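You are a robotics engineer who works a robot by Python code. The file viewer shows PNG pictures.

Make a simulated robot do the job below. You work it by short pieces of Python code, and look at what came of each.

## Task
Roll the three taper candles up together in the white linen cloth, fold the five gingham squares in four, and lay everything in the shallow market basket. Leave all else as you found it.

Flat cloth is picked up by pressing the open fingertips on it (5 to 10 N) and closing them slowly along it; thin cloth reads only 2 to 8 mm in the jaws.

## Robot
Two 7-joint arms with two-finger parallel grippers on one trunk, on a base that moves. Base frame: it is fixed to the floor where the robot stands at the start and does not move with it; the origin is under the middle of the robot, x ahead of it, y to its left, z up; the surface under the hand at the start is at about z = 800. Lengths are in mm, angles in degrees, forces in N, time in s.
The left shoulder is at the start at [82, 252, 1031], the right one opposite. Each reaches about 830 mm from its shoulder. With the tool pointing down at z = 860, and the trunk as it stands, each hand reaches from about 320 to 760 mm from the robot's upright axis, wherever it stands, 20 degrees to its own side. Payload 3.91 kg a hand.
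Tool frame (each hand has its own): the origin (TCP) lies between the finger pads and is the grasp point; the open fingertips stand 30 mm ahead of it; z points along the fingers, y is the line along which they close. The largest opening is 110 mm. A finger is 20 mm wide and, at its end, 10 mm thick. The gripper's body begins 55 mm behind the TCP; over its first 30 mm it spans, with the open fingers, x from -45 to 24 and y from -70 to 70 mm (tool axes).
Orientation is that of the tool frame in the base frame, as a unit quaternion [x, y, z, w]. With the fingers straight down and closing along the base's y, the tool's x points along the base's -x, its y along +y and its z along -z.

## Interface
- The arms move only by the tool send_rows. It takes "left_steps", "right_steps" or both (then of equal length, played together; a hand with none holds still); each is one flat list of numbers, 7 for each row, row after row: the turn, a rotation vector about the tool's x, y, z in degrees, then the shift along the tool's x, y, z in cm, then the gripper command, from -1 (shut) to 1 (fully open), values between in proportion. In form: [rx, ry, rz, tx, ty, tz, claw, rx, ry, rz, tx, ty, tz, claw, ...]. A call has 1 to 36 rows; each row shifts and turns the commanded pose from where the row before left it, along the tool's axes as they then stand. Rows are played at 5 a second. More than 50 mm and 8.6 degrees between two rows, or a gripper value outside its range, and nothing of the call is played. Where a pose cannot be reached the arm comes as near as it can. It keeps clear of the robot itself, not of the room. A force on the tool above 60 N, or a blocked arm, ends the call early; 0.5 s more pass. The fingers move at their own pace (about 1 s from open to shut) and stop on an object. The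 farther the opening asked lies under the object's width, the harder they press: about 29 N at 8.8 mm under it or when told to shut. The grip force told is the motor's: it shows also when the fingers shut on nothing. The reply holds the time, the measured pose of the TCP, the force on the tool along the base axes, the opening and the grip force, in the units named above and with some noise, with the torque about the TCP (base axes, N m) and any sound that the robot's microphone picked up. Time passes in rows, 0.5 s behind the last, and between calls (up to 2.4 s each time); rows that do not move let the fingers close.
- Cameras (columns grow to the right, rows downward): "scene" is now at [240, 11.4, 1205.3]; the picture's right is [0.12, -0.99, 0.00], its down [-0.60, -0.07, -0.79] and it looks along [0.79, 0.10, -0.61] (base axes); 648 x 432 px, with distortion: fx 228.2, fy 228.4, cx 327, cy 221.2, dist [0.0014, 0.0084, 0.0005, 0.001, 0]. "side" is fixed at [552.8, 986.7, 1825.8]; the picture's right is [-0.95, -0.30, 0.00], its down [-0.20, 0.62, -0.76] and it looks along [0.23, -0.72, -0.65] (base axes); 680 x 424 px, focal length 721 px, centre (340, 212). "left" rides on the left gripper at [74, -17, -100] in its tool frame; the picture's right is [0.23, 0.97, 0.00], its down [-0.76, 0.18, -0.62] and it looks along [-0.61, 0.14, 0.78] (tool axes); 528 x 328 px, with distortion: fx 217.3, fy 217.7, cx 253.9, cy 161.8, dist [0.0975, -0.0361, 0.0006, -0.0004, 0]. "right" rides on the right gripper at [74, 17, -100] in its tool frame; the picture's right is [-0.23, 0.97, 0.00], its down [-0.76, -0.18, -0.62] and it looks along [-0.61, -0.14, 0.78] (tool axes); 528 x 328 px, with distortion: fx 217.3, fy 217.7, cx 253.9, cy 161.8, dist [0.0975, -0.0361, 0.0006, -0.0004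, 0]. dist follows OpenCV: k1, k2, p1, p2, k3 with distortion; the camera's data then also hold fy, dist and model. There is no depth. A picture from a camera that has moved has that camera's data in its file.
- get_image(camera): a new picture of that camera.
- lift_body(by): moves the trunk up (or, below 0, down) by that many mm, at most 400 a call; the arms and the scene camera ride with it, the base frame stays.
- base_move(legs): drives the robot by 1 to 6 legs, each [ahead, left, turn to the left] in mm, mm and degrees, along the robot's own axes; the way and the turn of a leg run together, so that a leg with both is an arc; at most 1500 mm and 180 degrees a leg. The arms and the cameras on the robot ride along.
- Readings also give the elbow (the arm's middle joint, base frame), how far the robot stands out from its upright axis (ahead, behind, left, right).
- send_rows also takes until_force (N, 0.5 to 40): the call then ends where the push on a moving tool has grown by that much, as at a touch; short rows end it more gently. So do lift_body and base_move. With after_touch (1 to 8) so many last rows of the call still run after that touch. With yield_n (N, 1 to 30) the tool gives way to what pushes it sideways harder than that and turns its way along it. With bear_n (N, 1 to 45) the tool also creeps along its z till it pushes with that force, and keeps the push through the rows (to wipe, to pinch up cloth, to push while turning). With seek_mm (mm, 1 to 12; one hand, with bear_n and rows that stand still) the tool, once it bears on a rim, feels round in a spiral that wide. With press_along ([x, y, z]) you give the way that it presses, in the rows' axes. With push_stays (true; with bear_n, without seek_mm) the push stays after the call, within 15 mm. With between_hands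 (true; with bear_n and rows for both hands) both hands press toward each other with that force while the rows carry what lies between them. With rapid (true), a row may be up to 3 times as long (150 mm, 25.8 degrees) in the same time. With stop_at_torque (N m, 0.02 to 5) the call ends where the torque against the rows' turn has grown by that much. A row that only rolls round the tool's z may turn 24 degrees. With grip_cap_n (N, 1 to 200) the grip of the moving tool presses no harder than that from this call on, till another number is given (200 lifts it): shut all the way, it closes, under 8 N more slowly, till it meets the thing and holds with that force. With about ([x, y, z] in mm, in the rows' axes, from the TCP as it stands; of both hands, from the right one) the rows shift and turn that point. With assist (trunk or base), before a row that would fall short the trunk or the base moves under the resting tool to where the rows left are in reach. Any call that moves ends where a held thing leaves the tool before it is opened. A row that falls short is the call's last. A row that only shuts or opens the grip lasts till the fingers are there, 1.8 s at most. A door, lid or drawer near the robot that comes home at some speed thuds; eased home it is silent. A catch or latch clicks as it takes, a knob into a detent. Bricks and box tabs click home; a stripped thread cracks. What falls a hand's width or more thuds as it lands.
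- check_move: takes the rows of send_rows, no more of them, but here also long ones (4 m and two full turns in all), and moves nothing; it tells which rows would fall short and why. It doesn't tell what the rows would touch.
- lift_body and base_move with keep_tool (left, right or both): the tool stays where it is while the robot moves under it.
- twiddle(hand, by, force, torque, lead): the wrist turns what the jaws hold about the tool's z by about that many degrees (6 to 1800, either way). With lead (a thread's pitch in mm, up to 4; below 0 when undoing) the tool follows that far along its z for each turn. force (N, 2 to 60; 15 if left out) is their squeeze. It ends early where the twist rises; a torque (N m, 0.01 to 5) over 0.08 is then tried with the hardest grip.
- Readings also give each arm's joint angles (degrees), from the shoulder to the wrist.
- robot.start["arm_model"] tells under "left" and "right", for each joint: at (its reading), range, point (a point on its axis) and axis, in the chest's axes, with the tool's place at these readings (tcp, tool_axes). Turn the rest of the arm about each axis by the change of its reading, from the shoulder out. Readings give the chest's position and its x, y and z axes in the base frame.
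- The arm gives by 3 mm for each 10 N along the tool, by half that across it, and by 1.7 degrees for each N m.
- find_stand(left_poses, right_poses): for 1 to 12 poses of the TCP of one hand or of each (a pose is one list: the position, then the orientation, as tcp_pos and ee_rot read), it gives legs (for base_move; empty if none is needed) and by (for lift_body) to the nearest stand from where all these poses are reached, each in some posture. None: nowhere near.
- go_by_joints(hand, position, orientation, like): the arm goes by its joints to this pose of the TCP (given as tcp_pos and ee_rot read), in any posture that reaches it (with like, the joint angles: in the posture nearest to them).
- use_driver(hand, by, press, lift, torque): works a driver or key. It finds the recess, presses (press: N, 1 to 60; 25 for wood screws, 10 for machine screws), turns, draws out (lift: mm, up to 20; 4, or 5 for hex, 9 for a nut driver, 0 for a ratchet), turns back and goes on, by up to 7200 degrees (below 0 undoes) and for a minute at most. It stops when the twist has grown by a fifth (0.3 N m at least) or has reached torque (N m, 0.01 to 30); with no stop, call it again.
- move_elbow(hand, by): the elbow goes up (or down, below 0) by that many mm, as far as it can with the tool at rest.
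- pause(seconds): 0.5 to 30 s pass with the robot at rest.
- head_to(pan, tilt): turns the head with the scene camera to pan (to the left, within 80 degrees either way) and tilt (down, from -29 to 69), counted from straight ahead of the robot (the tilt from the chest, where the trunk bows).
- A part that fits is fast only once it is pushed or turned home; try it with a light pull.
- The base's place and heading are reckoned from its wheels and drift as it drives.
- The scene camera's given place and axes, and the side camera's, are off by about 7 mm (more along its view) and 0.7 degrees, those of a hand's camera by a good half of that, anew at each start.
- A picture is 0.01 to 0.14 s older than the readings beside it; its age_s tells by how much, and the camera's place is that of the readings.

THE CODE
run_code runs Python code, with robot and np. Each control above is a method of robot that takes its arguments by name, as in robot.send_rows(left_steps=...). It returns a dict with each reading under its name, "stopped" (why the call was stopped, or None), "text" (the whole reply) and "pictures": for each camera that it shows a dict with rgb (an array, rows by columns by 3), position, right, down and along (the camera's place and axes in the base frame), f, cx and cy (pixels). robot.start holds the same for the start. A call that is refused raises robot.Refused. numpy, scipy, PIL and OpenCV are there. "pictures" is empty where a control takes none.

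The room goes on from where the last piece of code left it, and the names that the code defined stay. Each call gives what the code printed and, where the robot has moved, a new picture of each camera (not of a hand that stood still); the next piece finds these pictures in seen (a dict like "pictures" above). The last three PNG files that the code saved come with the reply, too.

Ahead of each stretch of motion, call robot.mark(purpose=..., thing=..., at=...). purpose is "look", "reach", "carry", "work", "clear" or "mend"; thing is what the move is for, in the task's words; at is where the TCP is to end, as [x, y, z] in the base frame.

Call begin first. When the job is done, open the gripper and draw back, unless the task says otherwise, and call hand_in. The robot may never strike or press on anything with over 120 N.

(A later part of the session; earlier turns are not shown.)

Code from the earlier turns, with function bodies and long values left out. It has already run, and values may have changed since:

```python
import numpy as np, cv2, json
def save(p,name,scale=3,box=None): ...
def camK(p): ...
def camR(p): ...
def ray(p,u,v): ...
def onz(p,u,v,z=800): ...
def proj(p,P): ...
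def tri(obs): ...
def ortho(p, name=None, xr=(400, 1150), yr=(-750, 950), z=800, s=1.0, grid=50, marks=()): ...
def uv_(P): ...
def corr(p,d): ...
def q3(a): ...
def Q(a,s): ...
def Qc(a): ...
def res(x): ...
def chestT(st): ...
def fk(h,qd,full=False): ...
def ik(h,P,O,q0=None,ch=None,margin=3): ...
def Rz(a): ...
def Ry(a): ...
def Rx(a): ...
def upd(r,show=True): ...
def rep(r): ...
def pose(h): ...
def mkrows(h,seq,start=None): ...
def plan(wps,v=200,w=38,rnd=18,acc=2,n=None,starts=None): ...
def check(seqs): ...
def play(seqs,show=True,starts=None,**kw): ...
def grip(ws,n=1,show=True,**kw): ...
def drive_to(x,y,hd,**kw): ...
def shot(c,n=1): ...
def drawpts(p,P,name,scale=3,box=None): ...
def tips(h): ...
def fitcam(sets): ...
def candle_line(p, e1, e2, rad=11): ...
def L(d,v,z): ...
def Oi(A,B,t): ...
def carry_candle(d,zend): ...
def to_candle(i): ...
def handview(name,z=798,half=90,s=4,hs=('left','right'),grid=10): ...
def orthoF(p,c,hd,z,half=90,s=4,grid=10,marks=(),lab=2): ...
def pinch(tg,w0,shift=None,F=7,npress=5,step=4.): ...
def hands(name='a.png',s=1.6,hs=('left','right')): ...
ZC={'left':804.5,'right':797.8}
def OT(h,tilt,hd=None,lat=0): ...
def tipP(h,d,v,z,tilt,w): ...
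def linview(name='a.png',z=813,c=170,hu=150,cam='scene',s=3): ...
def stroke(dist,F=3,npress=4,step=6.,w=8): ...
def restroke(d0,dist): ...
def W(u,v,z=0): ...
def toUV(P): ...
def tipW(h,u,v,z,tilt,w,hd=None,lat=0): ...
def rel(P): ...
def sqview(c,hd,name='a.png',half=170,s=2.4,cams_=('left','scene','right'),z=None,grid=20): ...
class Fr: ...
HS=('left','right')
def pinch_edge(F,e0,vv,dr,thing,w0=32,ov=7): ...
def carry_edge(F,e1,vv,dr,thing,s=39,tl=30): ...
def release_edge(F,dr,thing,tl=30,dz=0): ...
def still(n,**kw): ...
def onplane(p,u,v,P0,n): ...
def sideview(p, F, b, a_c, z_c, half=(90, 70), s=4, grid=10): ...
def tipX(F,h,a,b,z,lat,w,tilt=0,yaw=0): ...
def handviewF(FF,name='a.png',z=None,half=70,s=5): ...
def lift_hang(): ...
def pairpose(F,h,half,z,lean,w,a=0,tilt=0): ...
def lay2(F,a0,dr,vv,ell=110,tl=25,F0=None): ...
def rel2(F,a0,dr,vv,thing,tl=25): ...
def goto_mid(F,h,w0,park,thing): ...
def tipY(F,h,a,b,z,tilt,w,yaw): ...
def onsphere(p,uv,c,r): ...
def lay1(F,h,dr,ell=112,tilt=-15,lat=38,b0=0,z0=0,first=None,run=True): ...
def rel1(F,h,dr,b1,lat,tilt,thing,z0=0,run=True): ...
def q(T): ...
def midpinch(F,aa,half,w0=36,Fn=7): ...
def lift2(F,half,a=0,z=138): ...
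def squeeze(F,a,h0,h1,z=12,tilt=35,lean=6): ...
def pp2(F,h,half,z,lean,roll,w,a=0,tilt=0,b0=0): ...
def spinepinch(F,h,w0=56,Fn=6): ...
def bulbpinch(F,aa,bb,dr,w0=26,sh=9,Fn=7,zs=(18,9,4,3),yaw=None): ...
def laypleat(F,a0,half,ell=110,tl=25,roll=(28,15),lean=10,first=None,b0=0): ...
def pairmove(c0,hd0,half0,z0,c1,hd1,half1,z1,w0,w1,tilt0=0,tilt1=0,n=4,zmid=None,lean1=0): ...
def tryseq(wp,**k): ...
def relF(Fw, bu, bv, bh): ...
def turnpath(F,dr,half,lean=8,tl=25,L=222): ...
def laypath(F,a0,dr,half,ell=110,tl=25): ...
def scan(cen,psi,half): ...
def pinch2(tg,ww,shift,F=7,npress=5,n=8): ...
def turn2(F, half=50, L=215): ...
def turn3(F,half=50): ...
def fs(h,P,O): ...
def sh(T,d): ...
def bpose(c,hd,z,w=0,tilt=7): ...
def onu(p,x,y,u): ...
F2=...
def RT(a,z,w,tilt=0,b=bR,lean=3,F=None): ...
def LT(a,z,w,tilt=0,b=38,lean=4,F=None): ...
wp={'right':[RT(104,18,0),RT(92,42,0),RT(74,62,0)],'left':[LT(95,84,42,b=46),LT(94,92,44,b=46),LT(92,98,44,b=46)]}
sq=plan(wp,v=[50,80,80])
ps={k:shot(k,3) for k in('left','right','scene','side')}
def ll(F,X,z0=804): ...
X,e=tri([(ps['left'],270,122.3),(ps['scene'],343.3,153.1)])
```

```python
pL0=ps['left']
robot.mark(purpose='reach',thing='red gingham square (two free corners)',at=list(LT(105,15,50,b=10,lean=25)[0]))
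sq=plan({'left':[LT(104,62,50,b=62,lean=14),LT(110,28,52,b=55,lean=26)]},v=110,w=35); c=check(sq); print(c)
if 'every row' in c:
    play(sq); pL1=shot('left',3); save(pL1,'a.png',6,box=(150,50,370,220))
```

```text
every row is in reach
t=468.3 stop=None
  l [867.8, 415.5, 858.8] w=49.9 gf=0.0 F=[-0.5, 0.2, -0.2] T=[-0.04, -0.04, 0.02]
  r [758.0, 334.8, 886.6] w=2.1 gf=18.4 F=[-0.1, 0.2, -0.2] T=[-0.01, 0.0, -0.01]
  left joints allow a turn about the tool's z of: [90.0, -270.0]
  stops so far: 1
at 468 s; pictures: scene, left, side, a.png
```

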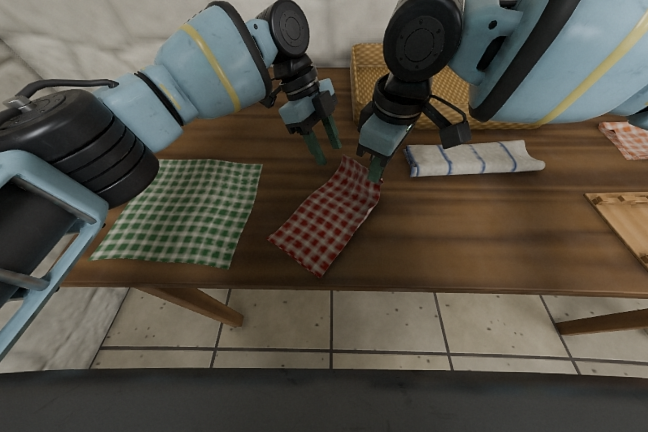

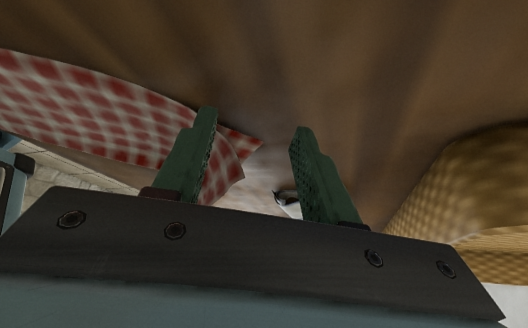

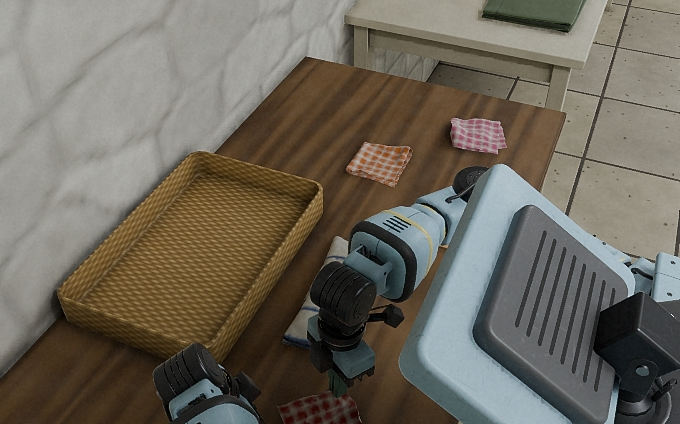

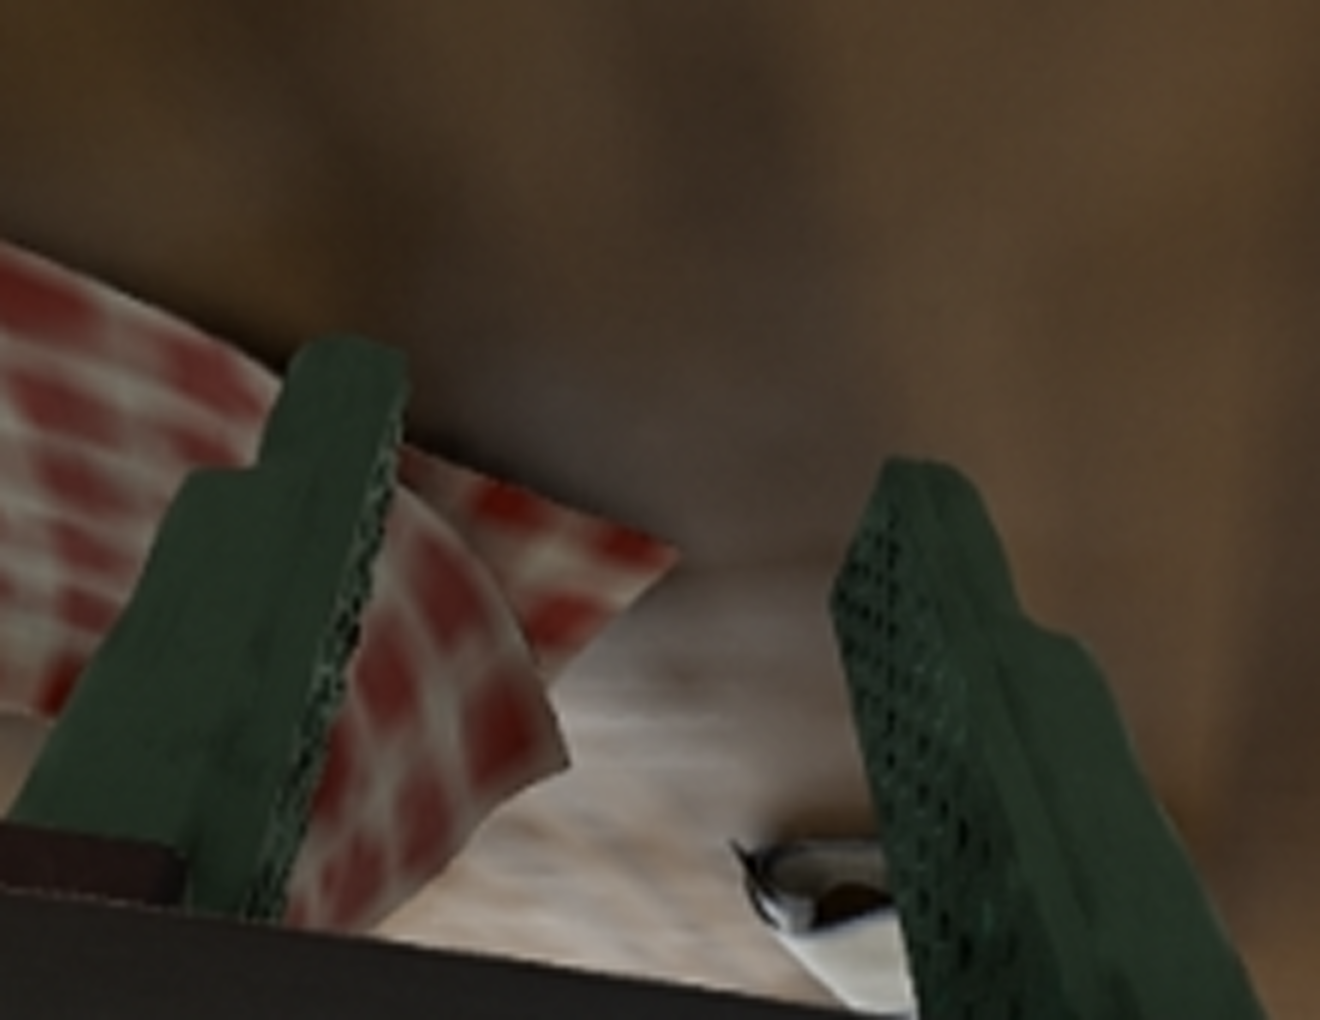

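```python
X,e=tri([(pL0,276,118.5),(pL1,150+680/6,50+550/6)]); print('bottom',ll(F2,X),e)
X,e=tri([(pL0,270,122.3),(pL1,150+568/6,50+766/6)]); print('top',ll(F2,X),e)
```

```text
bottom [125.5   3.    2.2] [0.2732333899224613, 0.2732333899225744]
top [110.1  24.7  49.1] [0.22664622005191357, 0.22664622005195298]
at 468 s; pictures: none, as the robot has not moved
```

```python
robot.mark(purpose='work',thing='red gingham square (second fold)',at=list(RT(50,102,0)[0]))
wp={'right':[RT(62,84,0,lean=6),RT(50,102,0,lean=8)],'left':[LT(100,42,60,b=55,lean=26),LT(88,52,66,b=55,lean=26)]}
sq=plan(wp,v=70); c=check(sq); print(c)
if 'every row' in c:
    play(sq)
    ps={k:shot(k,3) for k in('left','right','scene','side')}
    save(ps['left'],'a.png',6,box=(130,50,370,220)); save(ps['scene'],'b.png',7,box=(240,110,430,290)); save(ps['right'],'c.png',6,box=(150,40,390,210))
```

```text
every row is in reach
t=469.9 stop=None
  l [849.9, 428.4, 883.4] w=65.0 gf=0.1 F=[-0.6, 0.0, -0.3] T=[-0.01, -0.05, 0.01]
  r [737.7, 347.1, 929.3] w=2.1 gf=18.6 F=[0.0, 0.2, 0.0] T=[-0.01, 0.01, 0.0]
  left joints allow a turn about the tool's z of: [100.0, -260.0]
  right joints allow a turn about the tool's z of: [150.0, -190.0]
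  stops so far: 1
at 470 s; pictures: scene, right, left, side, a.png, b.png, c.png
```

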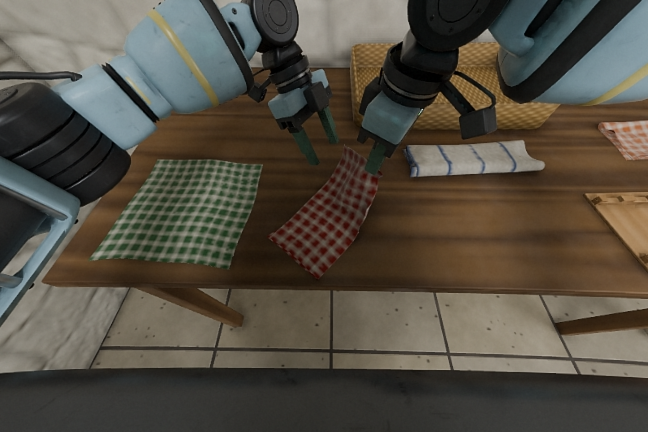

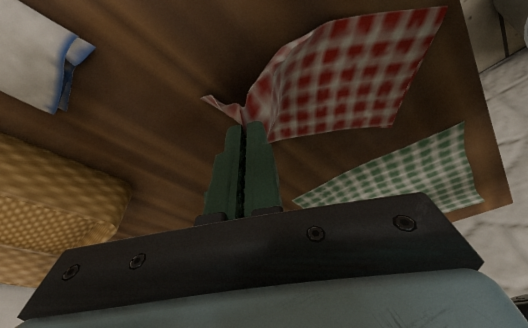

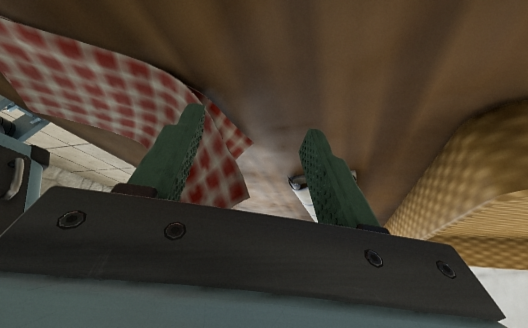

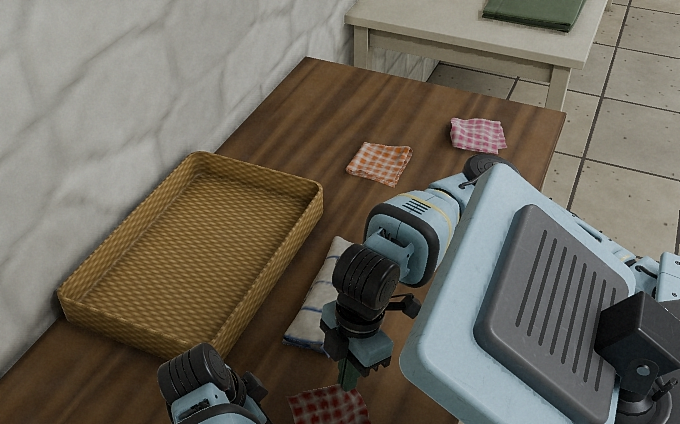

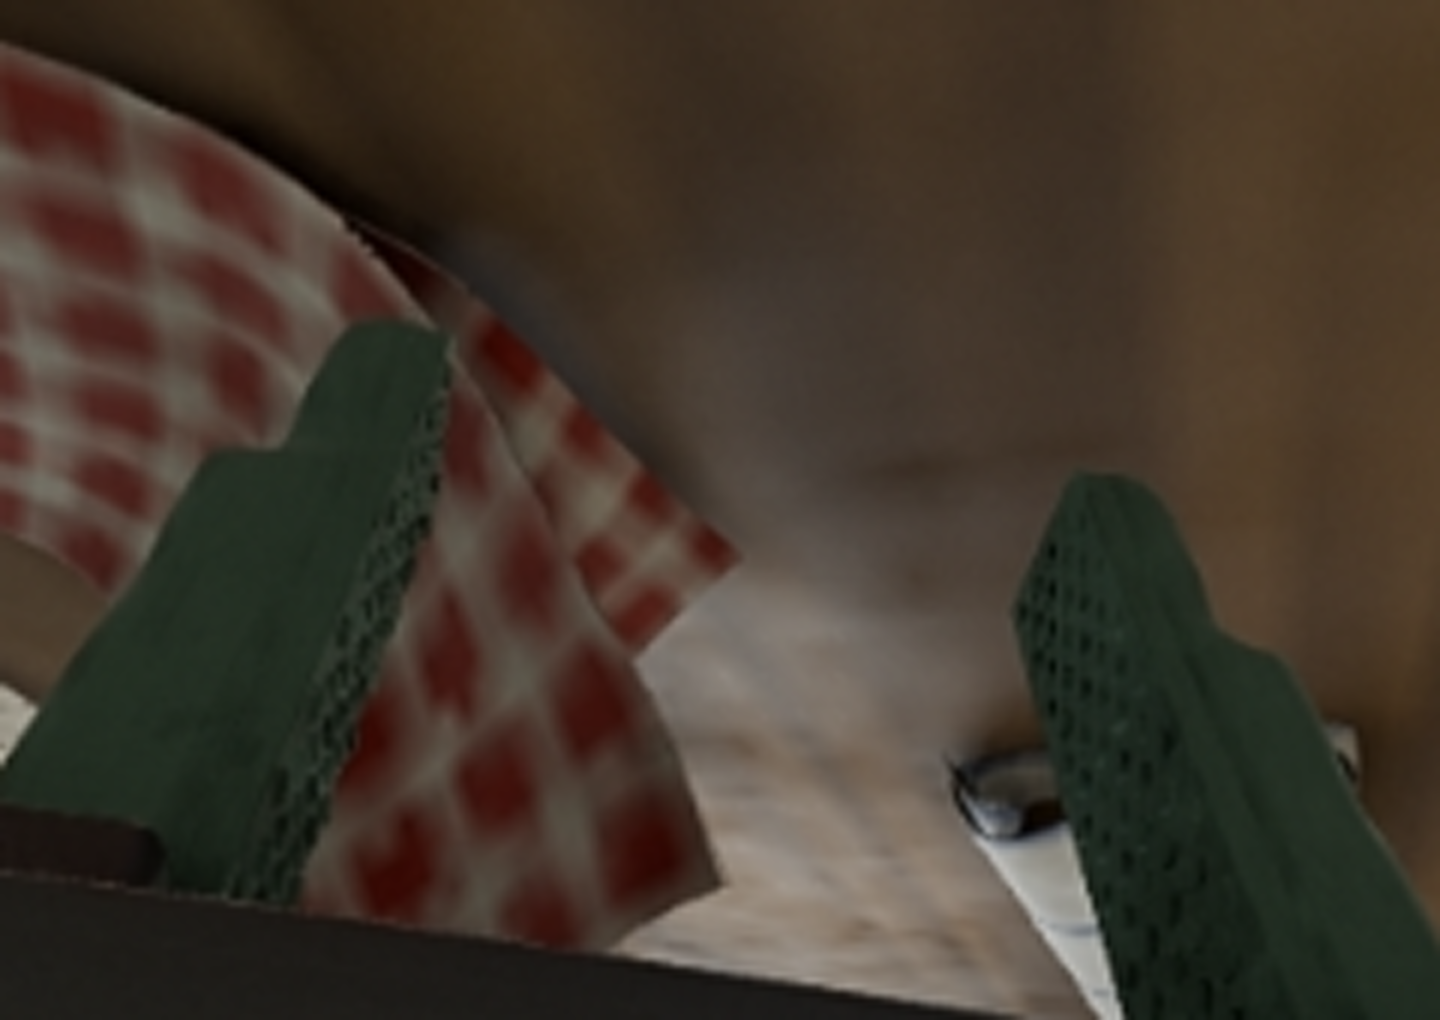

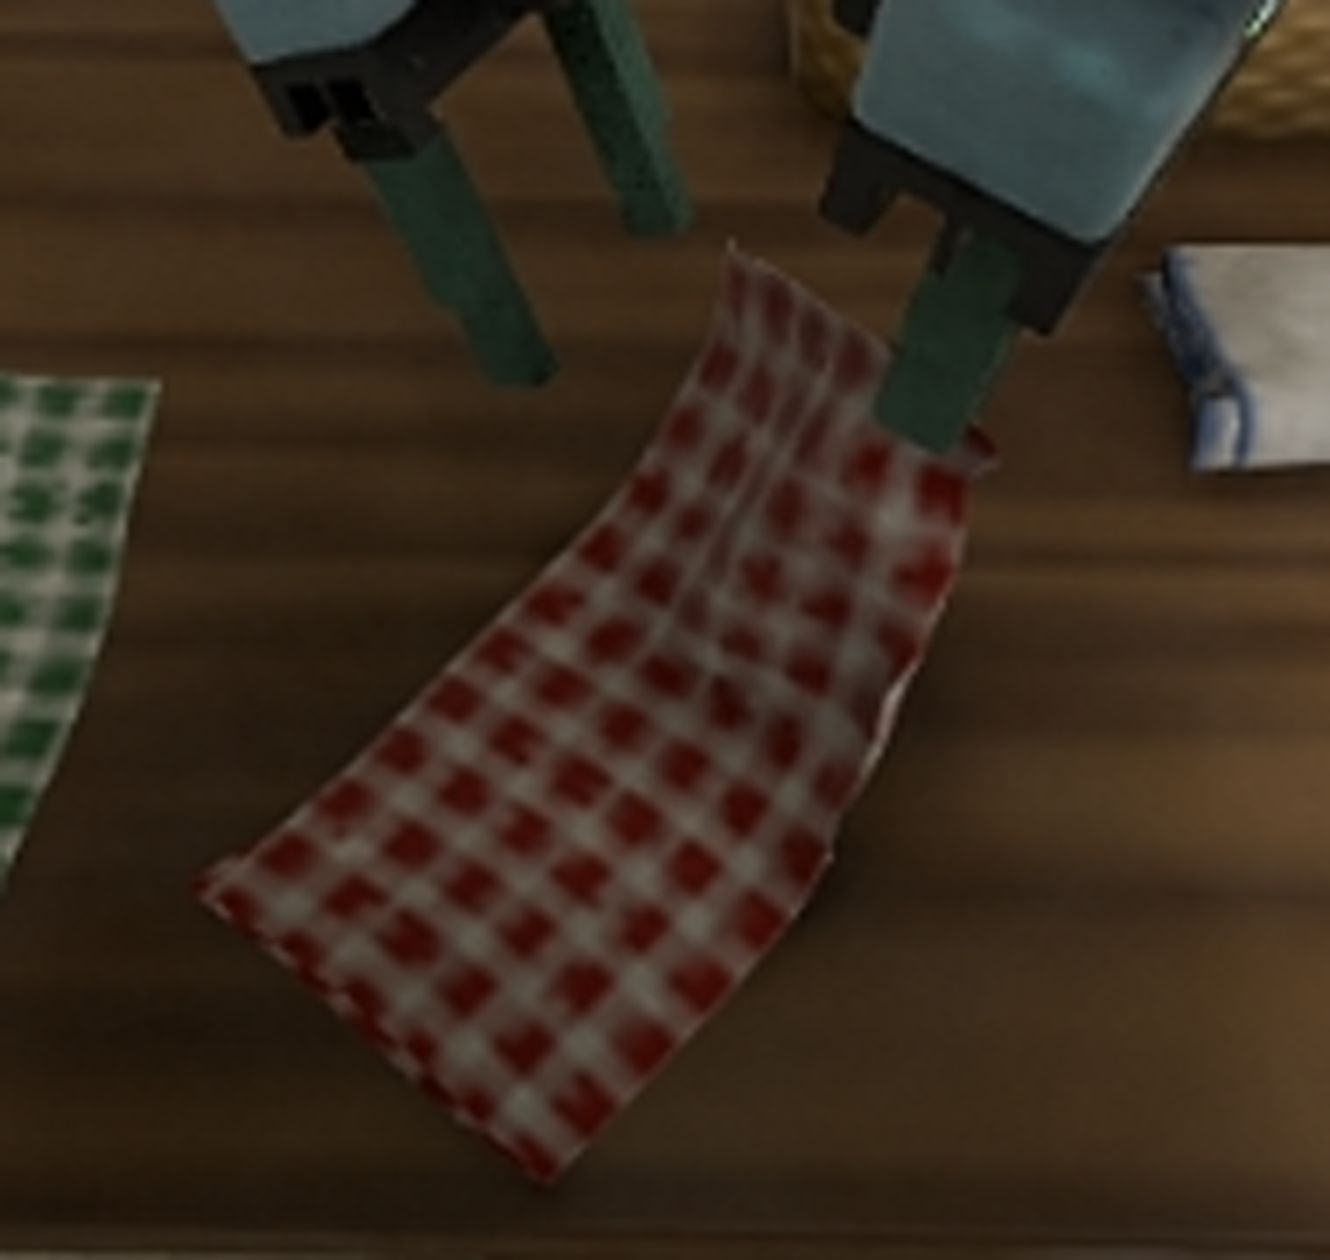

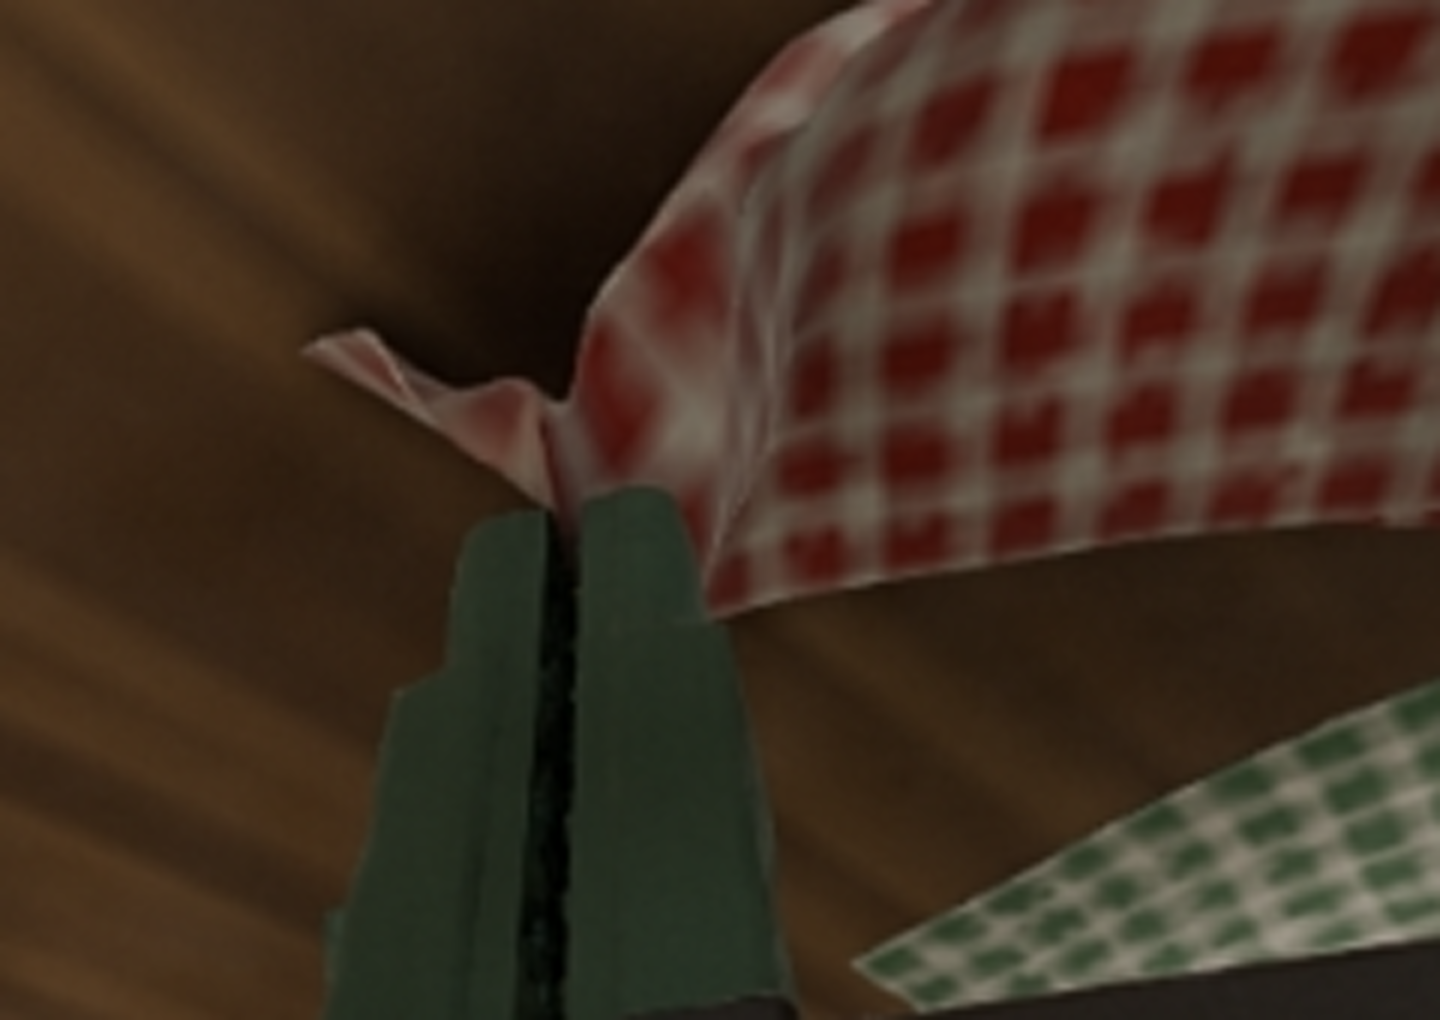

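```python
X,e=tri([(ps['left'],130+742/6,50+558/6),(ps['right'],150+302/6,40+350/6)]); print('bottom',ll(F2,X,801),e)
X,e=tri([(ps['left'],130+720/6,50+884/6),(ps['scene'],240+731/7,110+240/7)]); print('top',ll(F2,X),e)
for nm,(x,y) in dict(nl=(192,890),nr=(550,1187),spine=(830,858)).items(): print(nm,ll(F2,onz(ps['scene'],240+x/7,110+y/7,805)))
```

```text
bottom [102.6 -46.7   4.3] [0.001970318993343615, 0.0019703189933496556]
top [96.  13.7 85.1] [0.54085624936912, 0.5408562493689585]
nl [-111.6   51.4    1. ]
nr [-126.9  -73.3    1. ]
spine [-11.8 -86.5   1. ]
at 470 s; pictures: none, as the robot has not moved
```

```python
robot.mark(purpose='reach',thing='red gingham square (free corner)',at=list(LT(86,68,0,b=4,lean=26)[0]))
sq=plan({'left':[LT(87,62,52,b=30,lean=26),LT(86,68,40,b=3,lean=26)]},v=90); c=check(sq); print(c)
if 'every row' in c:
    play(sq,show=False); save(shot('left',2),'a.png',6,box=(130,50,370,220))
    play({'left':[LT(86,68,w,b=3,lean=26) for w in(26,14,4,0,0)]},grip_cap_n=200)
    save(shot('left',2),'b.png',6,box=(130,50,370,220)); save(shot('scene',2),'c.png',7,box=(240,110,430,290))
```

```text
every row is in reach
t=473.0 stop=None
  l [817.1, 389.5, 899.8] w=1.8 gf=28.9 F=[-0.6, 0.1, -0.3] T=[-0.02, -0.02, 0.01]
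  r [737.8, 346.9, 929.3] w=2.1 gf=19.5 F=[0.4, 0.0, -0.1] T=[0.01, 0.05, 0.0]
  left_mean force: [-0.65, 0.16, -0.36]
  right_mean force: [0.34, -0.01, -0.07]
  left joints allow a turn about the tool's z of: [100.0, -260.0]
  stops so far: 1
at 473 s; pictures: scene, left, side, a.png, b.png, c.png
```

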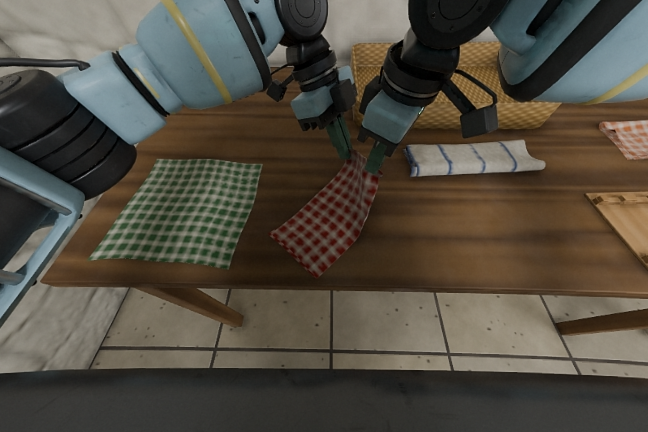

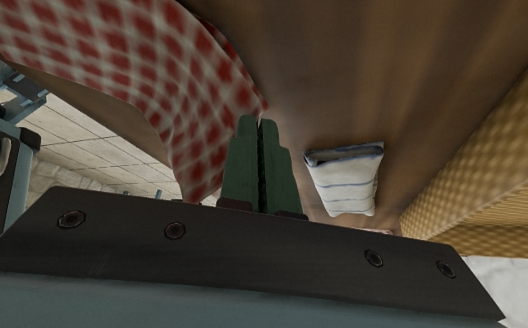

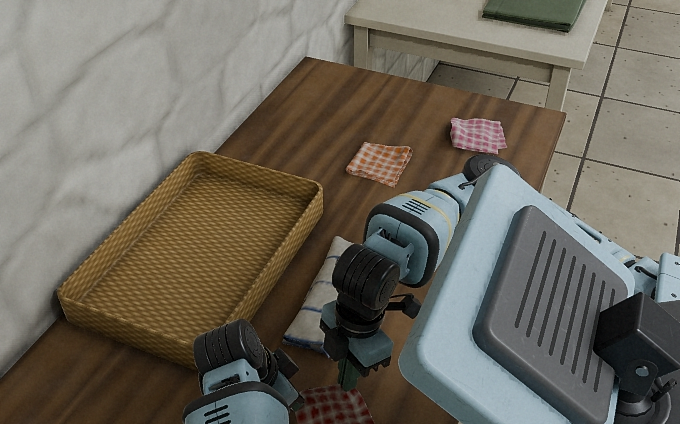

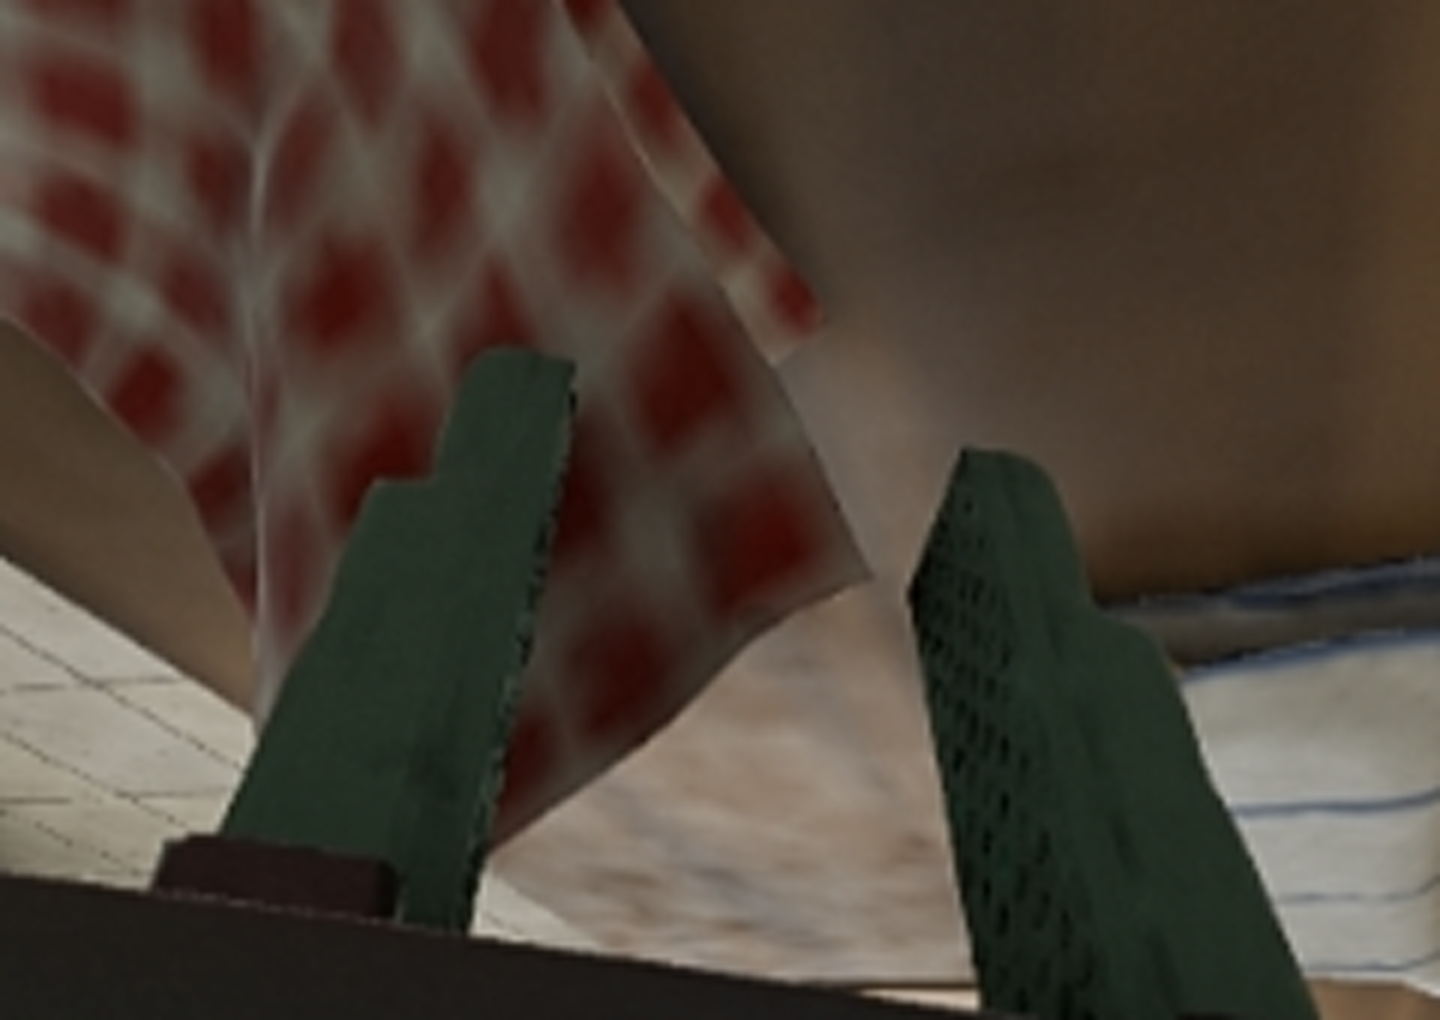

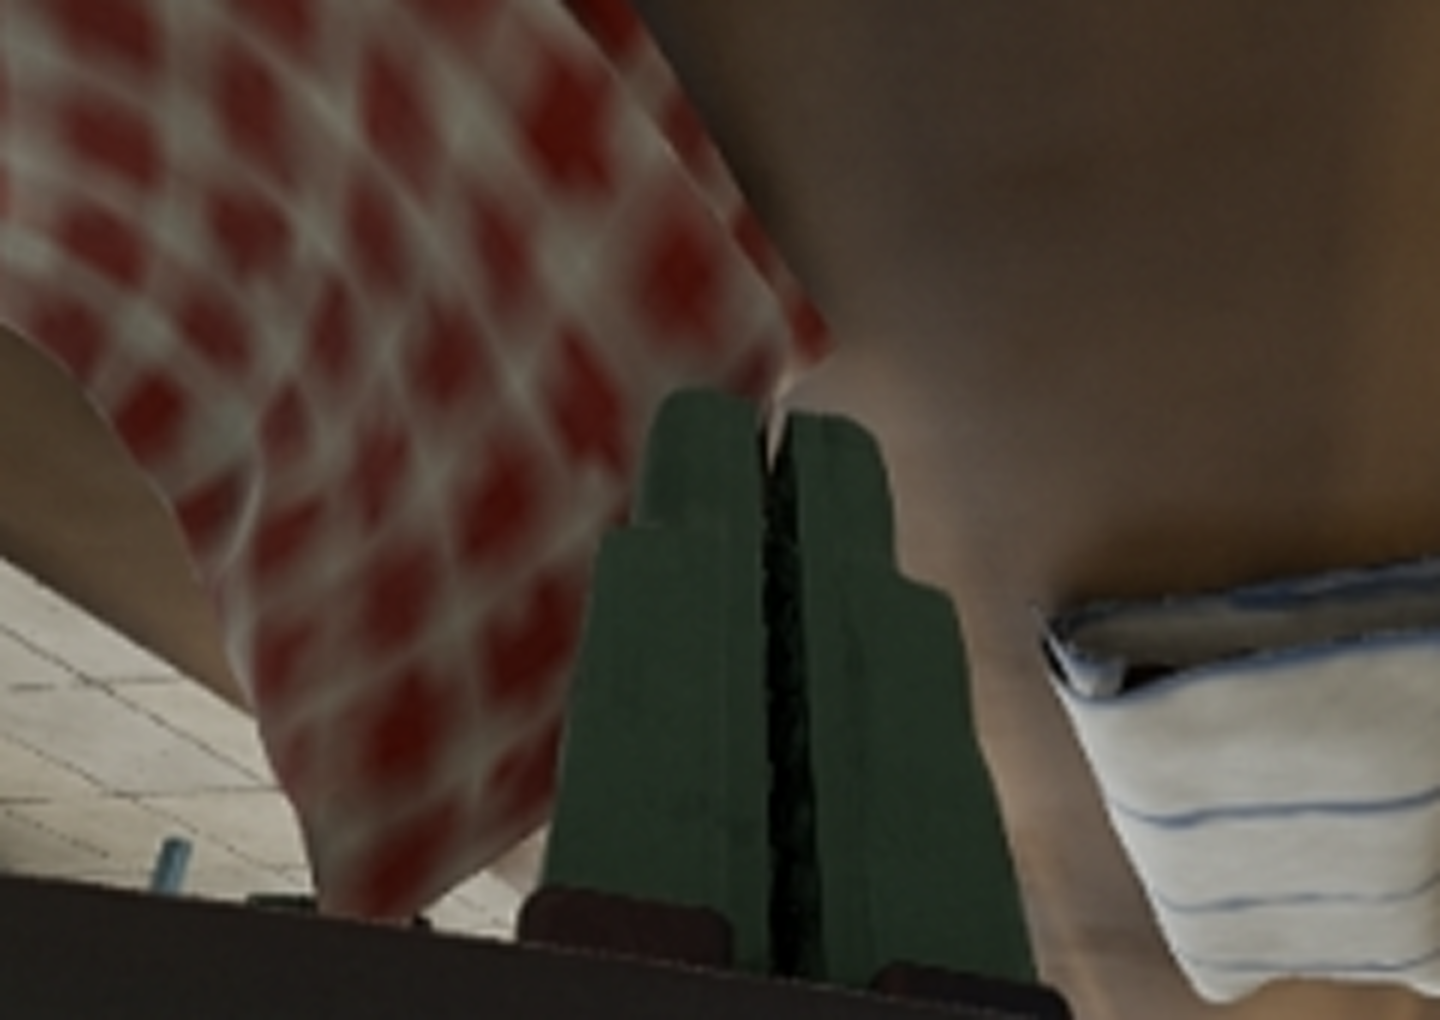

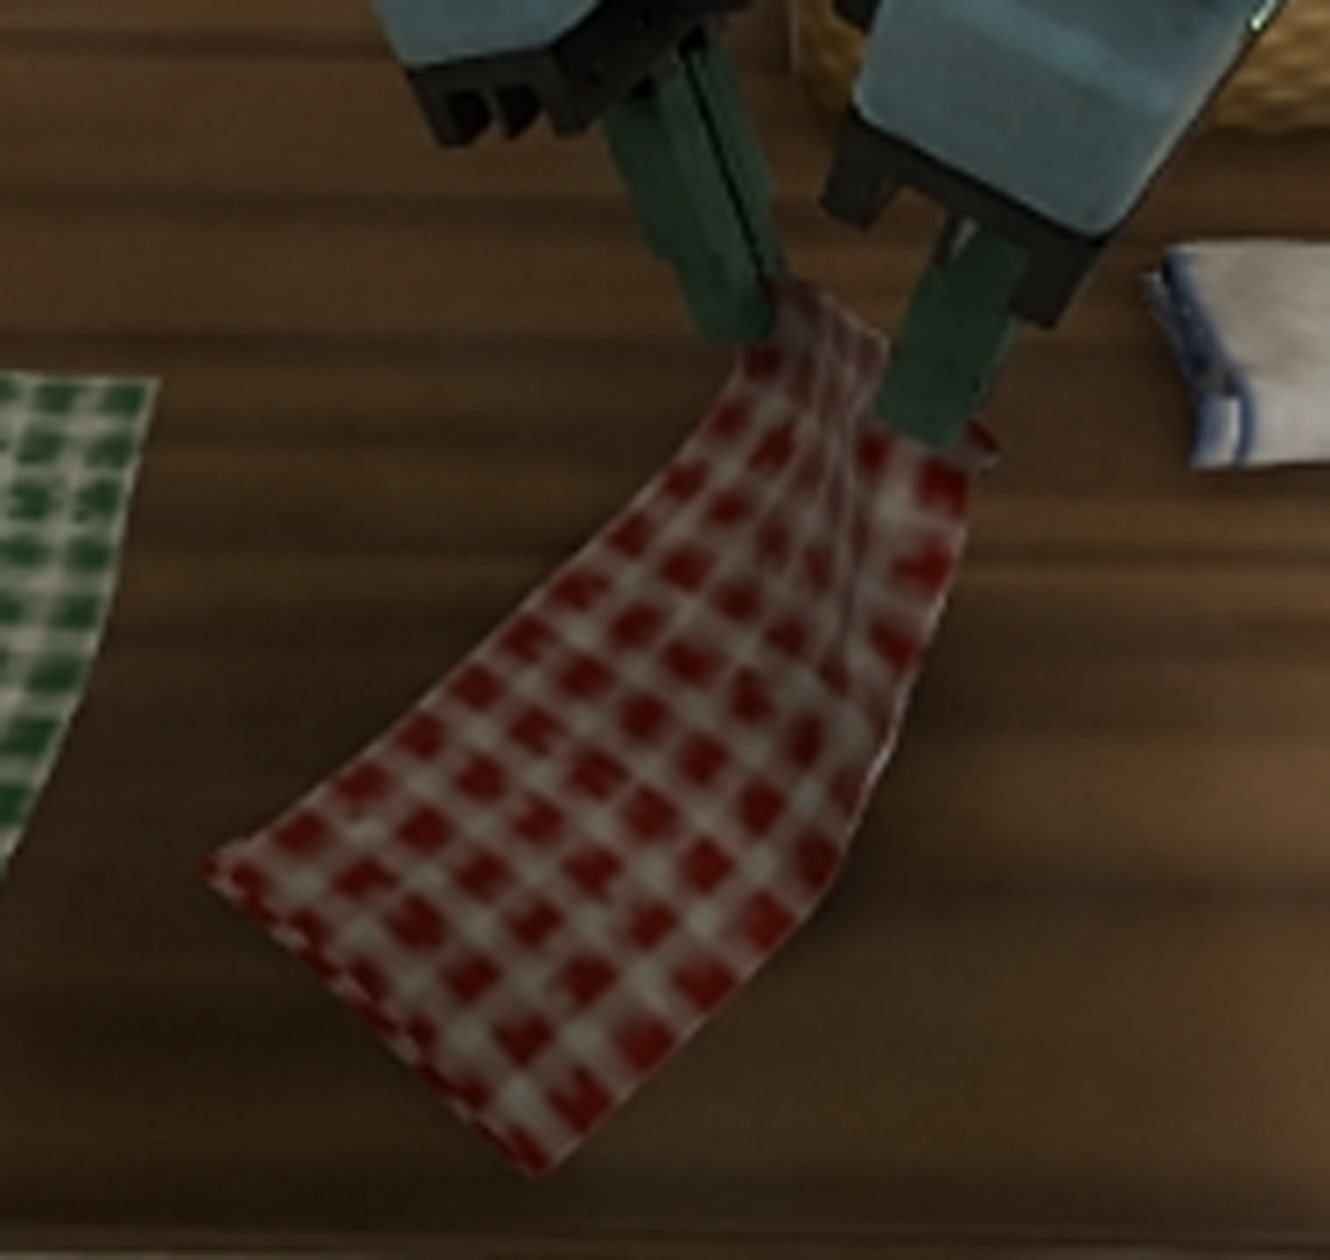

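```python
p=shot('scene',3)
nl=ll(F2,onz(p,240+200/7,110+866/7,805)); nr=ll(F2,onz(p,240+540/7,110+1178/7,805)); print(nl,nr)
ang=-np.degrees(np.arctan2(nl[0]-nr[0],nl[1]-nr[1])); print(ang)
F3=Fr(F2.P((nl[0]+nr[0])/2,(nl[1]+nr[1])/2,0),F2.hd+ang*0.6)
print([ll(F3,pose(h)[0]+pose(h)[1][:,2]*30,ZC[h]) for h in HS])
robot.mark(purpose='work',thing='red gingham square (second fold)',at=list(RT(20,14,0,28,F=F3)[0]))
wp={'right':[RT(152,100,0,b=-41,lean=9,F=F3),RT(128,92,0,b=-40,lean=9,F=F3)],'left':[LT(166,84,0,b=36,lean=18,F=F3),LT(126,82,0,b=44,lean=11,F=F3)]}
sq=plan(wp,v=75); c=check(sq); print(c)
for l,r_ in zip(sq['left'],sq['right']): print(np.linalg.norm(l[0]+l[1][:,2]*30-r_[0]-r_[1][:,2]*30-[0,0,6.7]).round(1),end=' ')
```

```text
[-105.    53.7    1. ] [-126.5  -70.2    1. ]
-9.844338348025323
[array([199.6,  32.7,  68.2]), array([170.5, -35.9, 101.7])]
every row is in reach
80.9 79.8 79.7 80.6 82.0 83.7 84.6
at 473 s; pictures: scene, side
```

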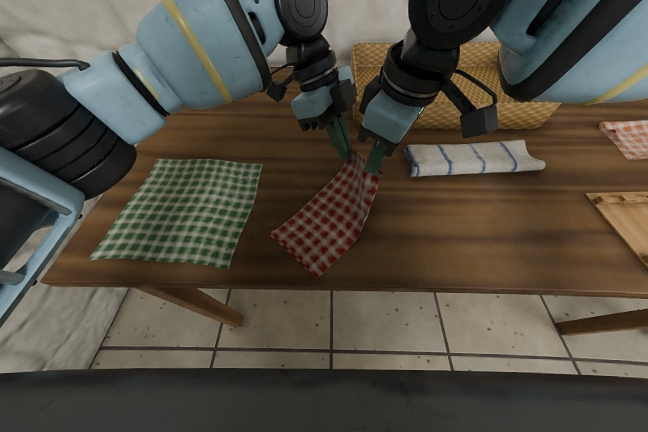

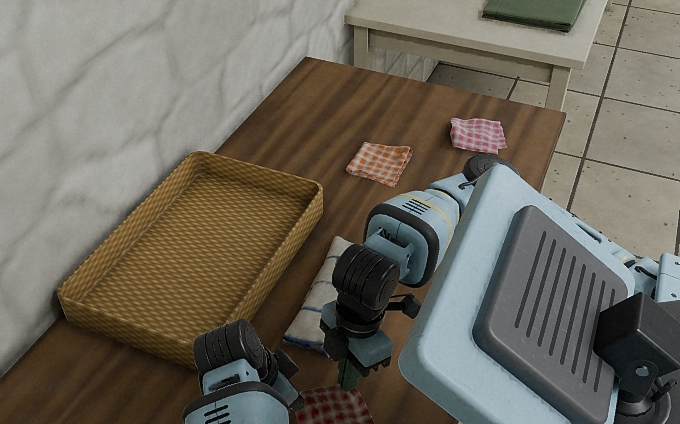

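```python
r=play(sq)
ps={k:shot(k,3) for k in('left','right','scene')}
hands('a.png',1.8); save(ps['scene'],'b.png',7,box=(240,110,430,290))
```

```text
t=474.9 stop=None
  l [768.2, 442.7, 916.0] w=1.8 gf=29.2 F=[-0.5, -0.6, -0.3] T=[0.07, -0.06, 0.01]
  r [703.7, 373.8, 919.9] w=2.1 gf=18.9 F=[0.2, -0.2, -0.2] T=[0.03, 0.04, 0.01]
  left joints allow a turn about the tool's z of: [110.0, -260.0]
  right joints allow a turn about the tool's z of: [140.0, -200.0]
  stops so far: 1
at 475 s; pictures: scene, right, left, side, a.png, b.png
```

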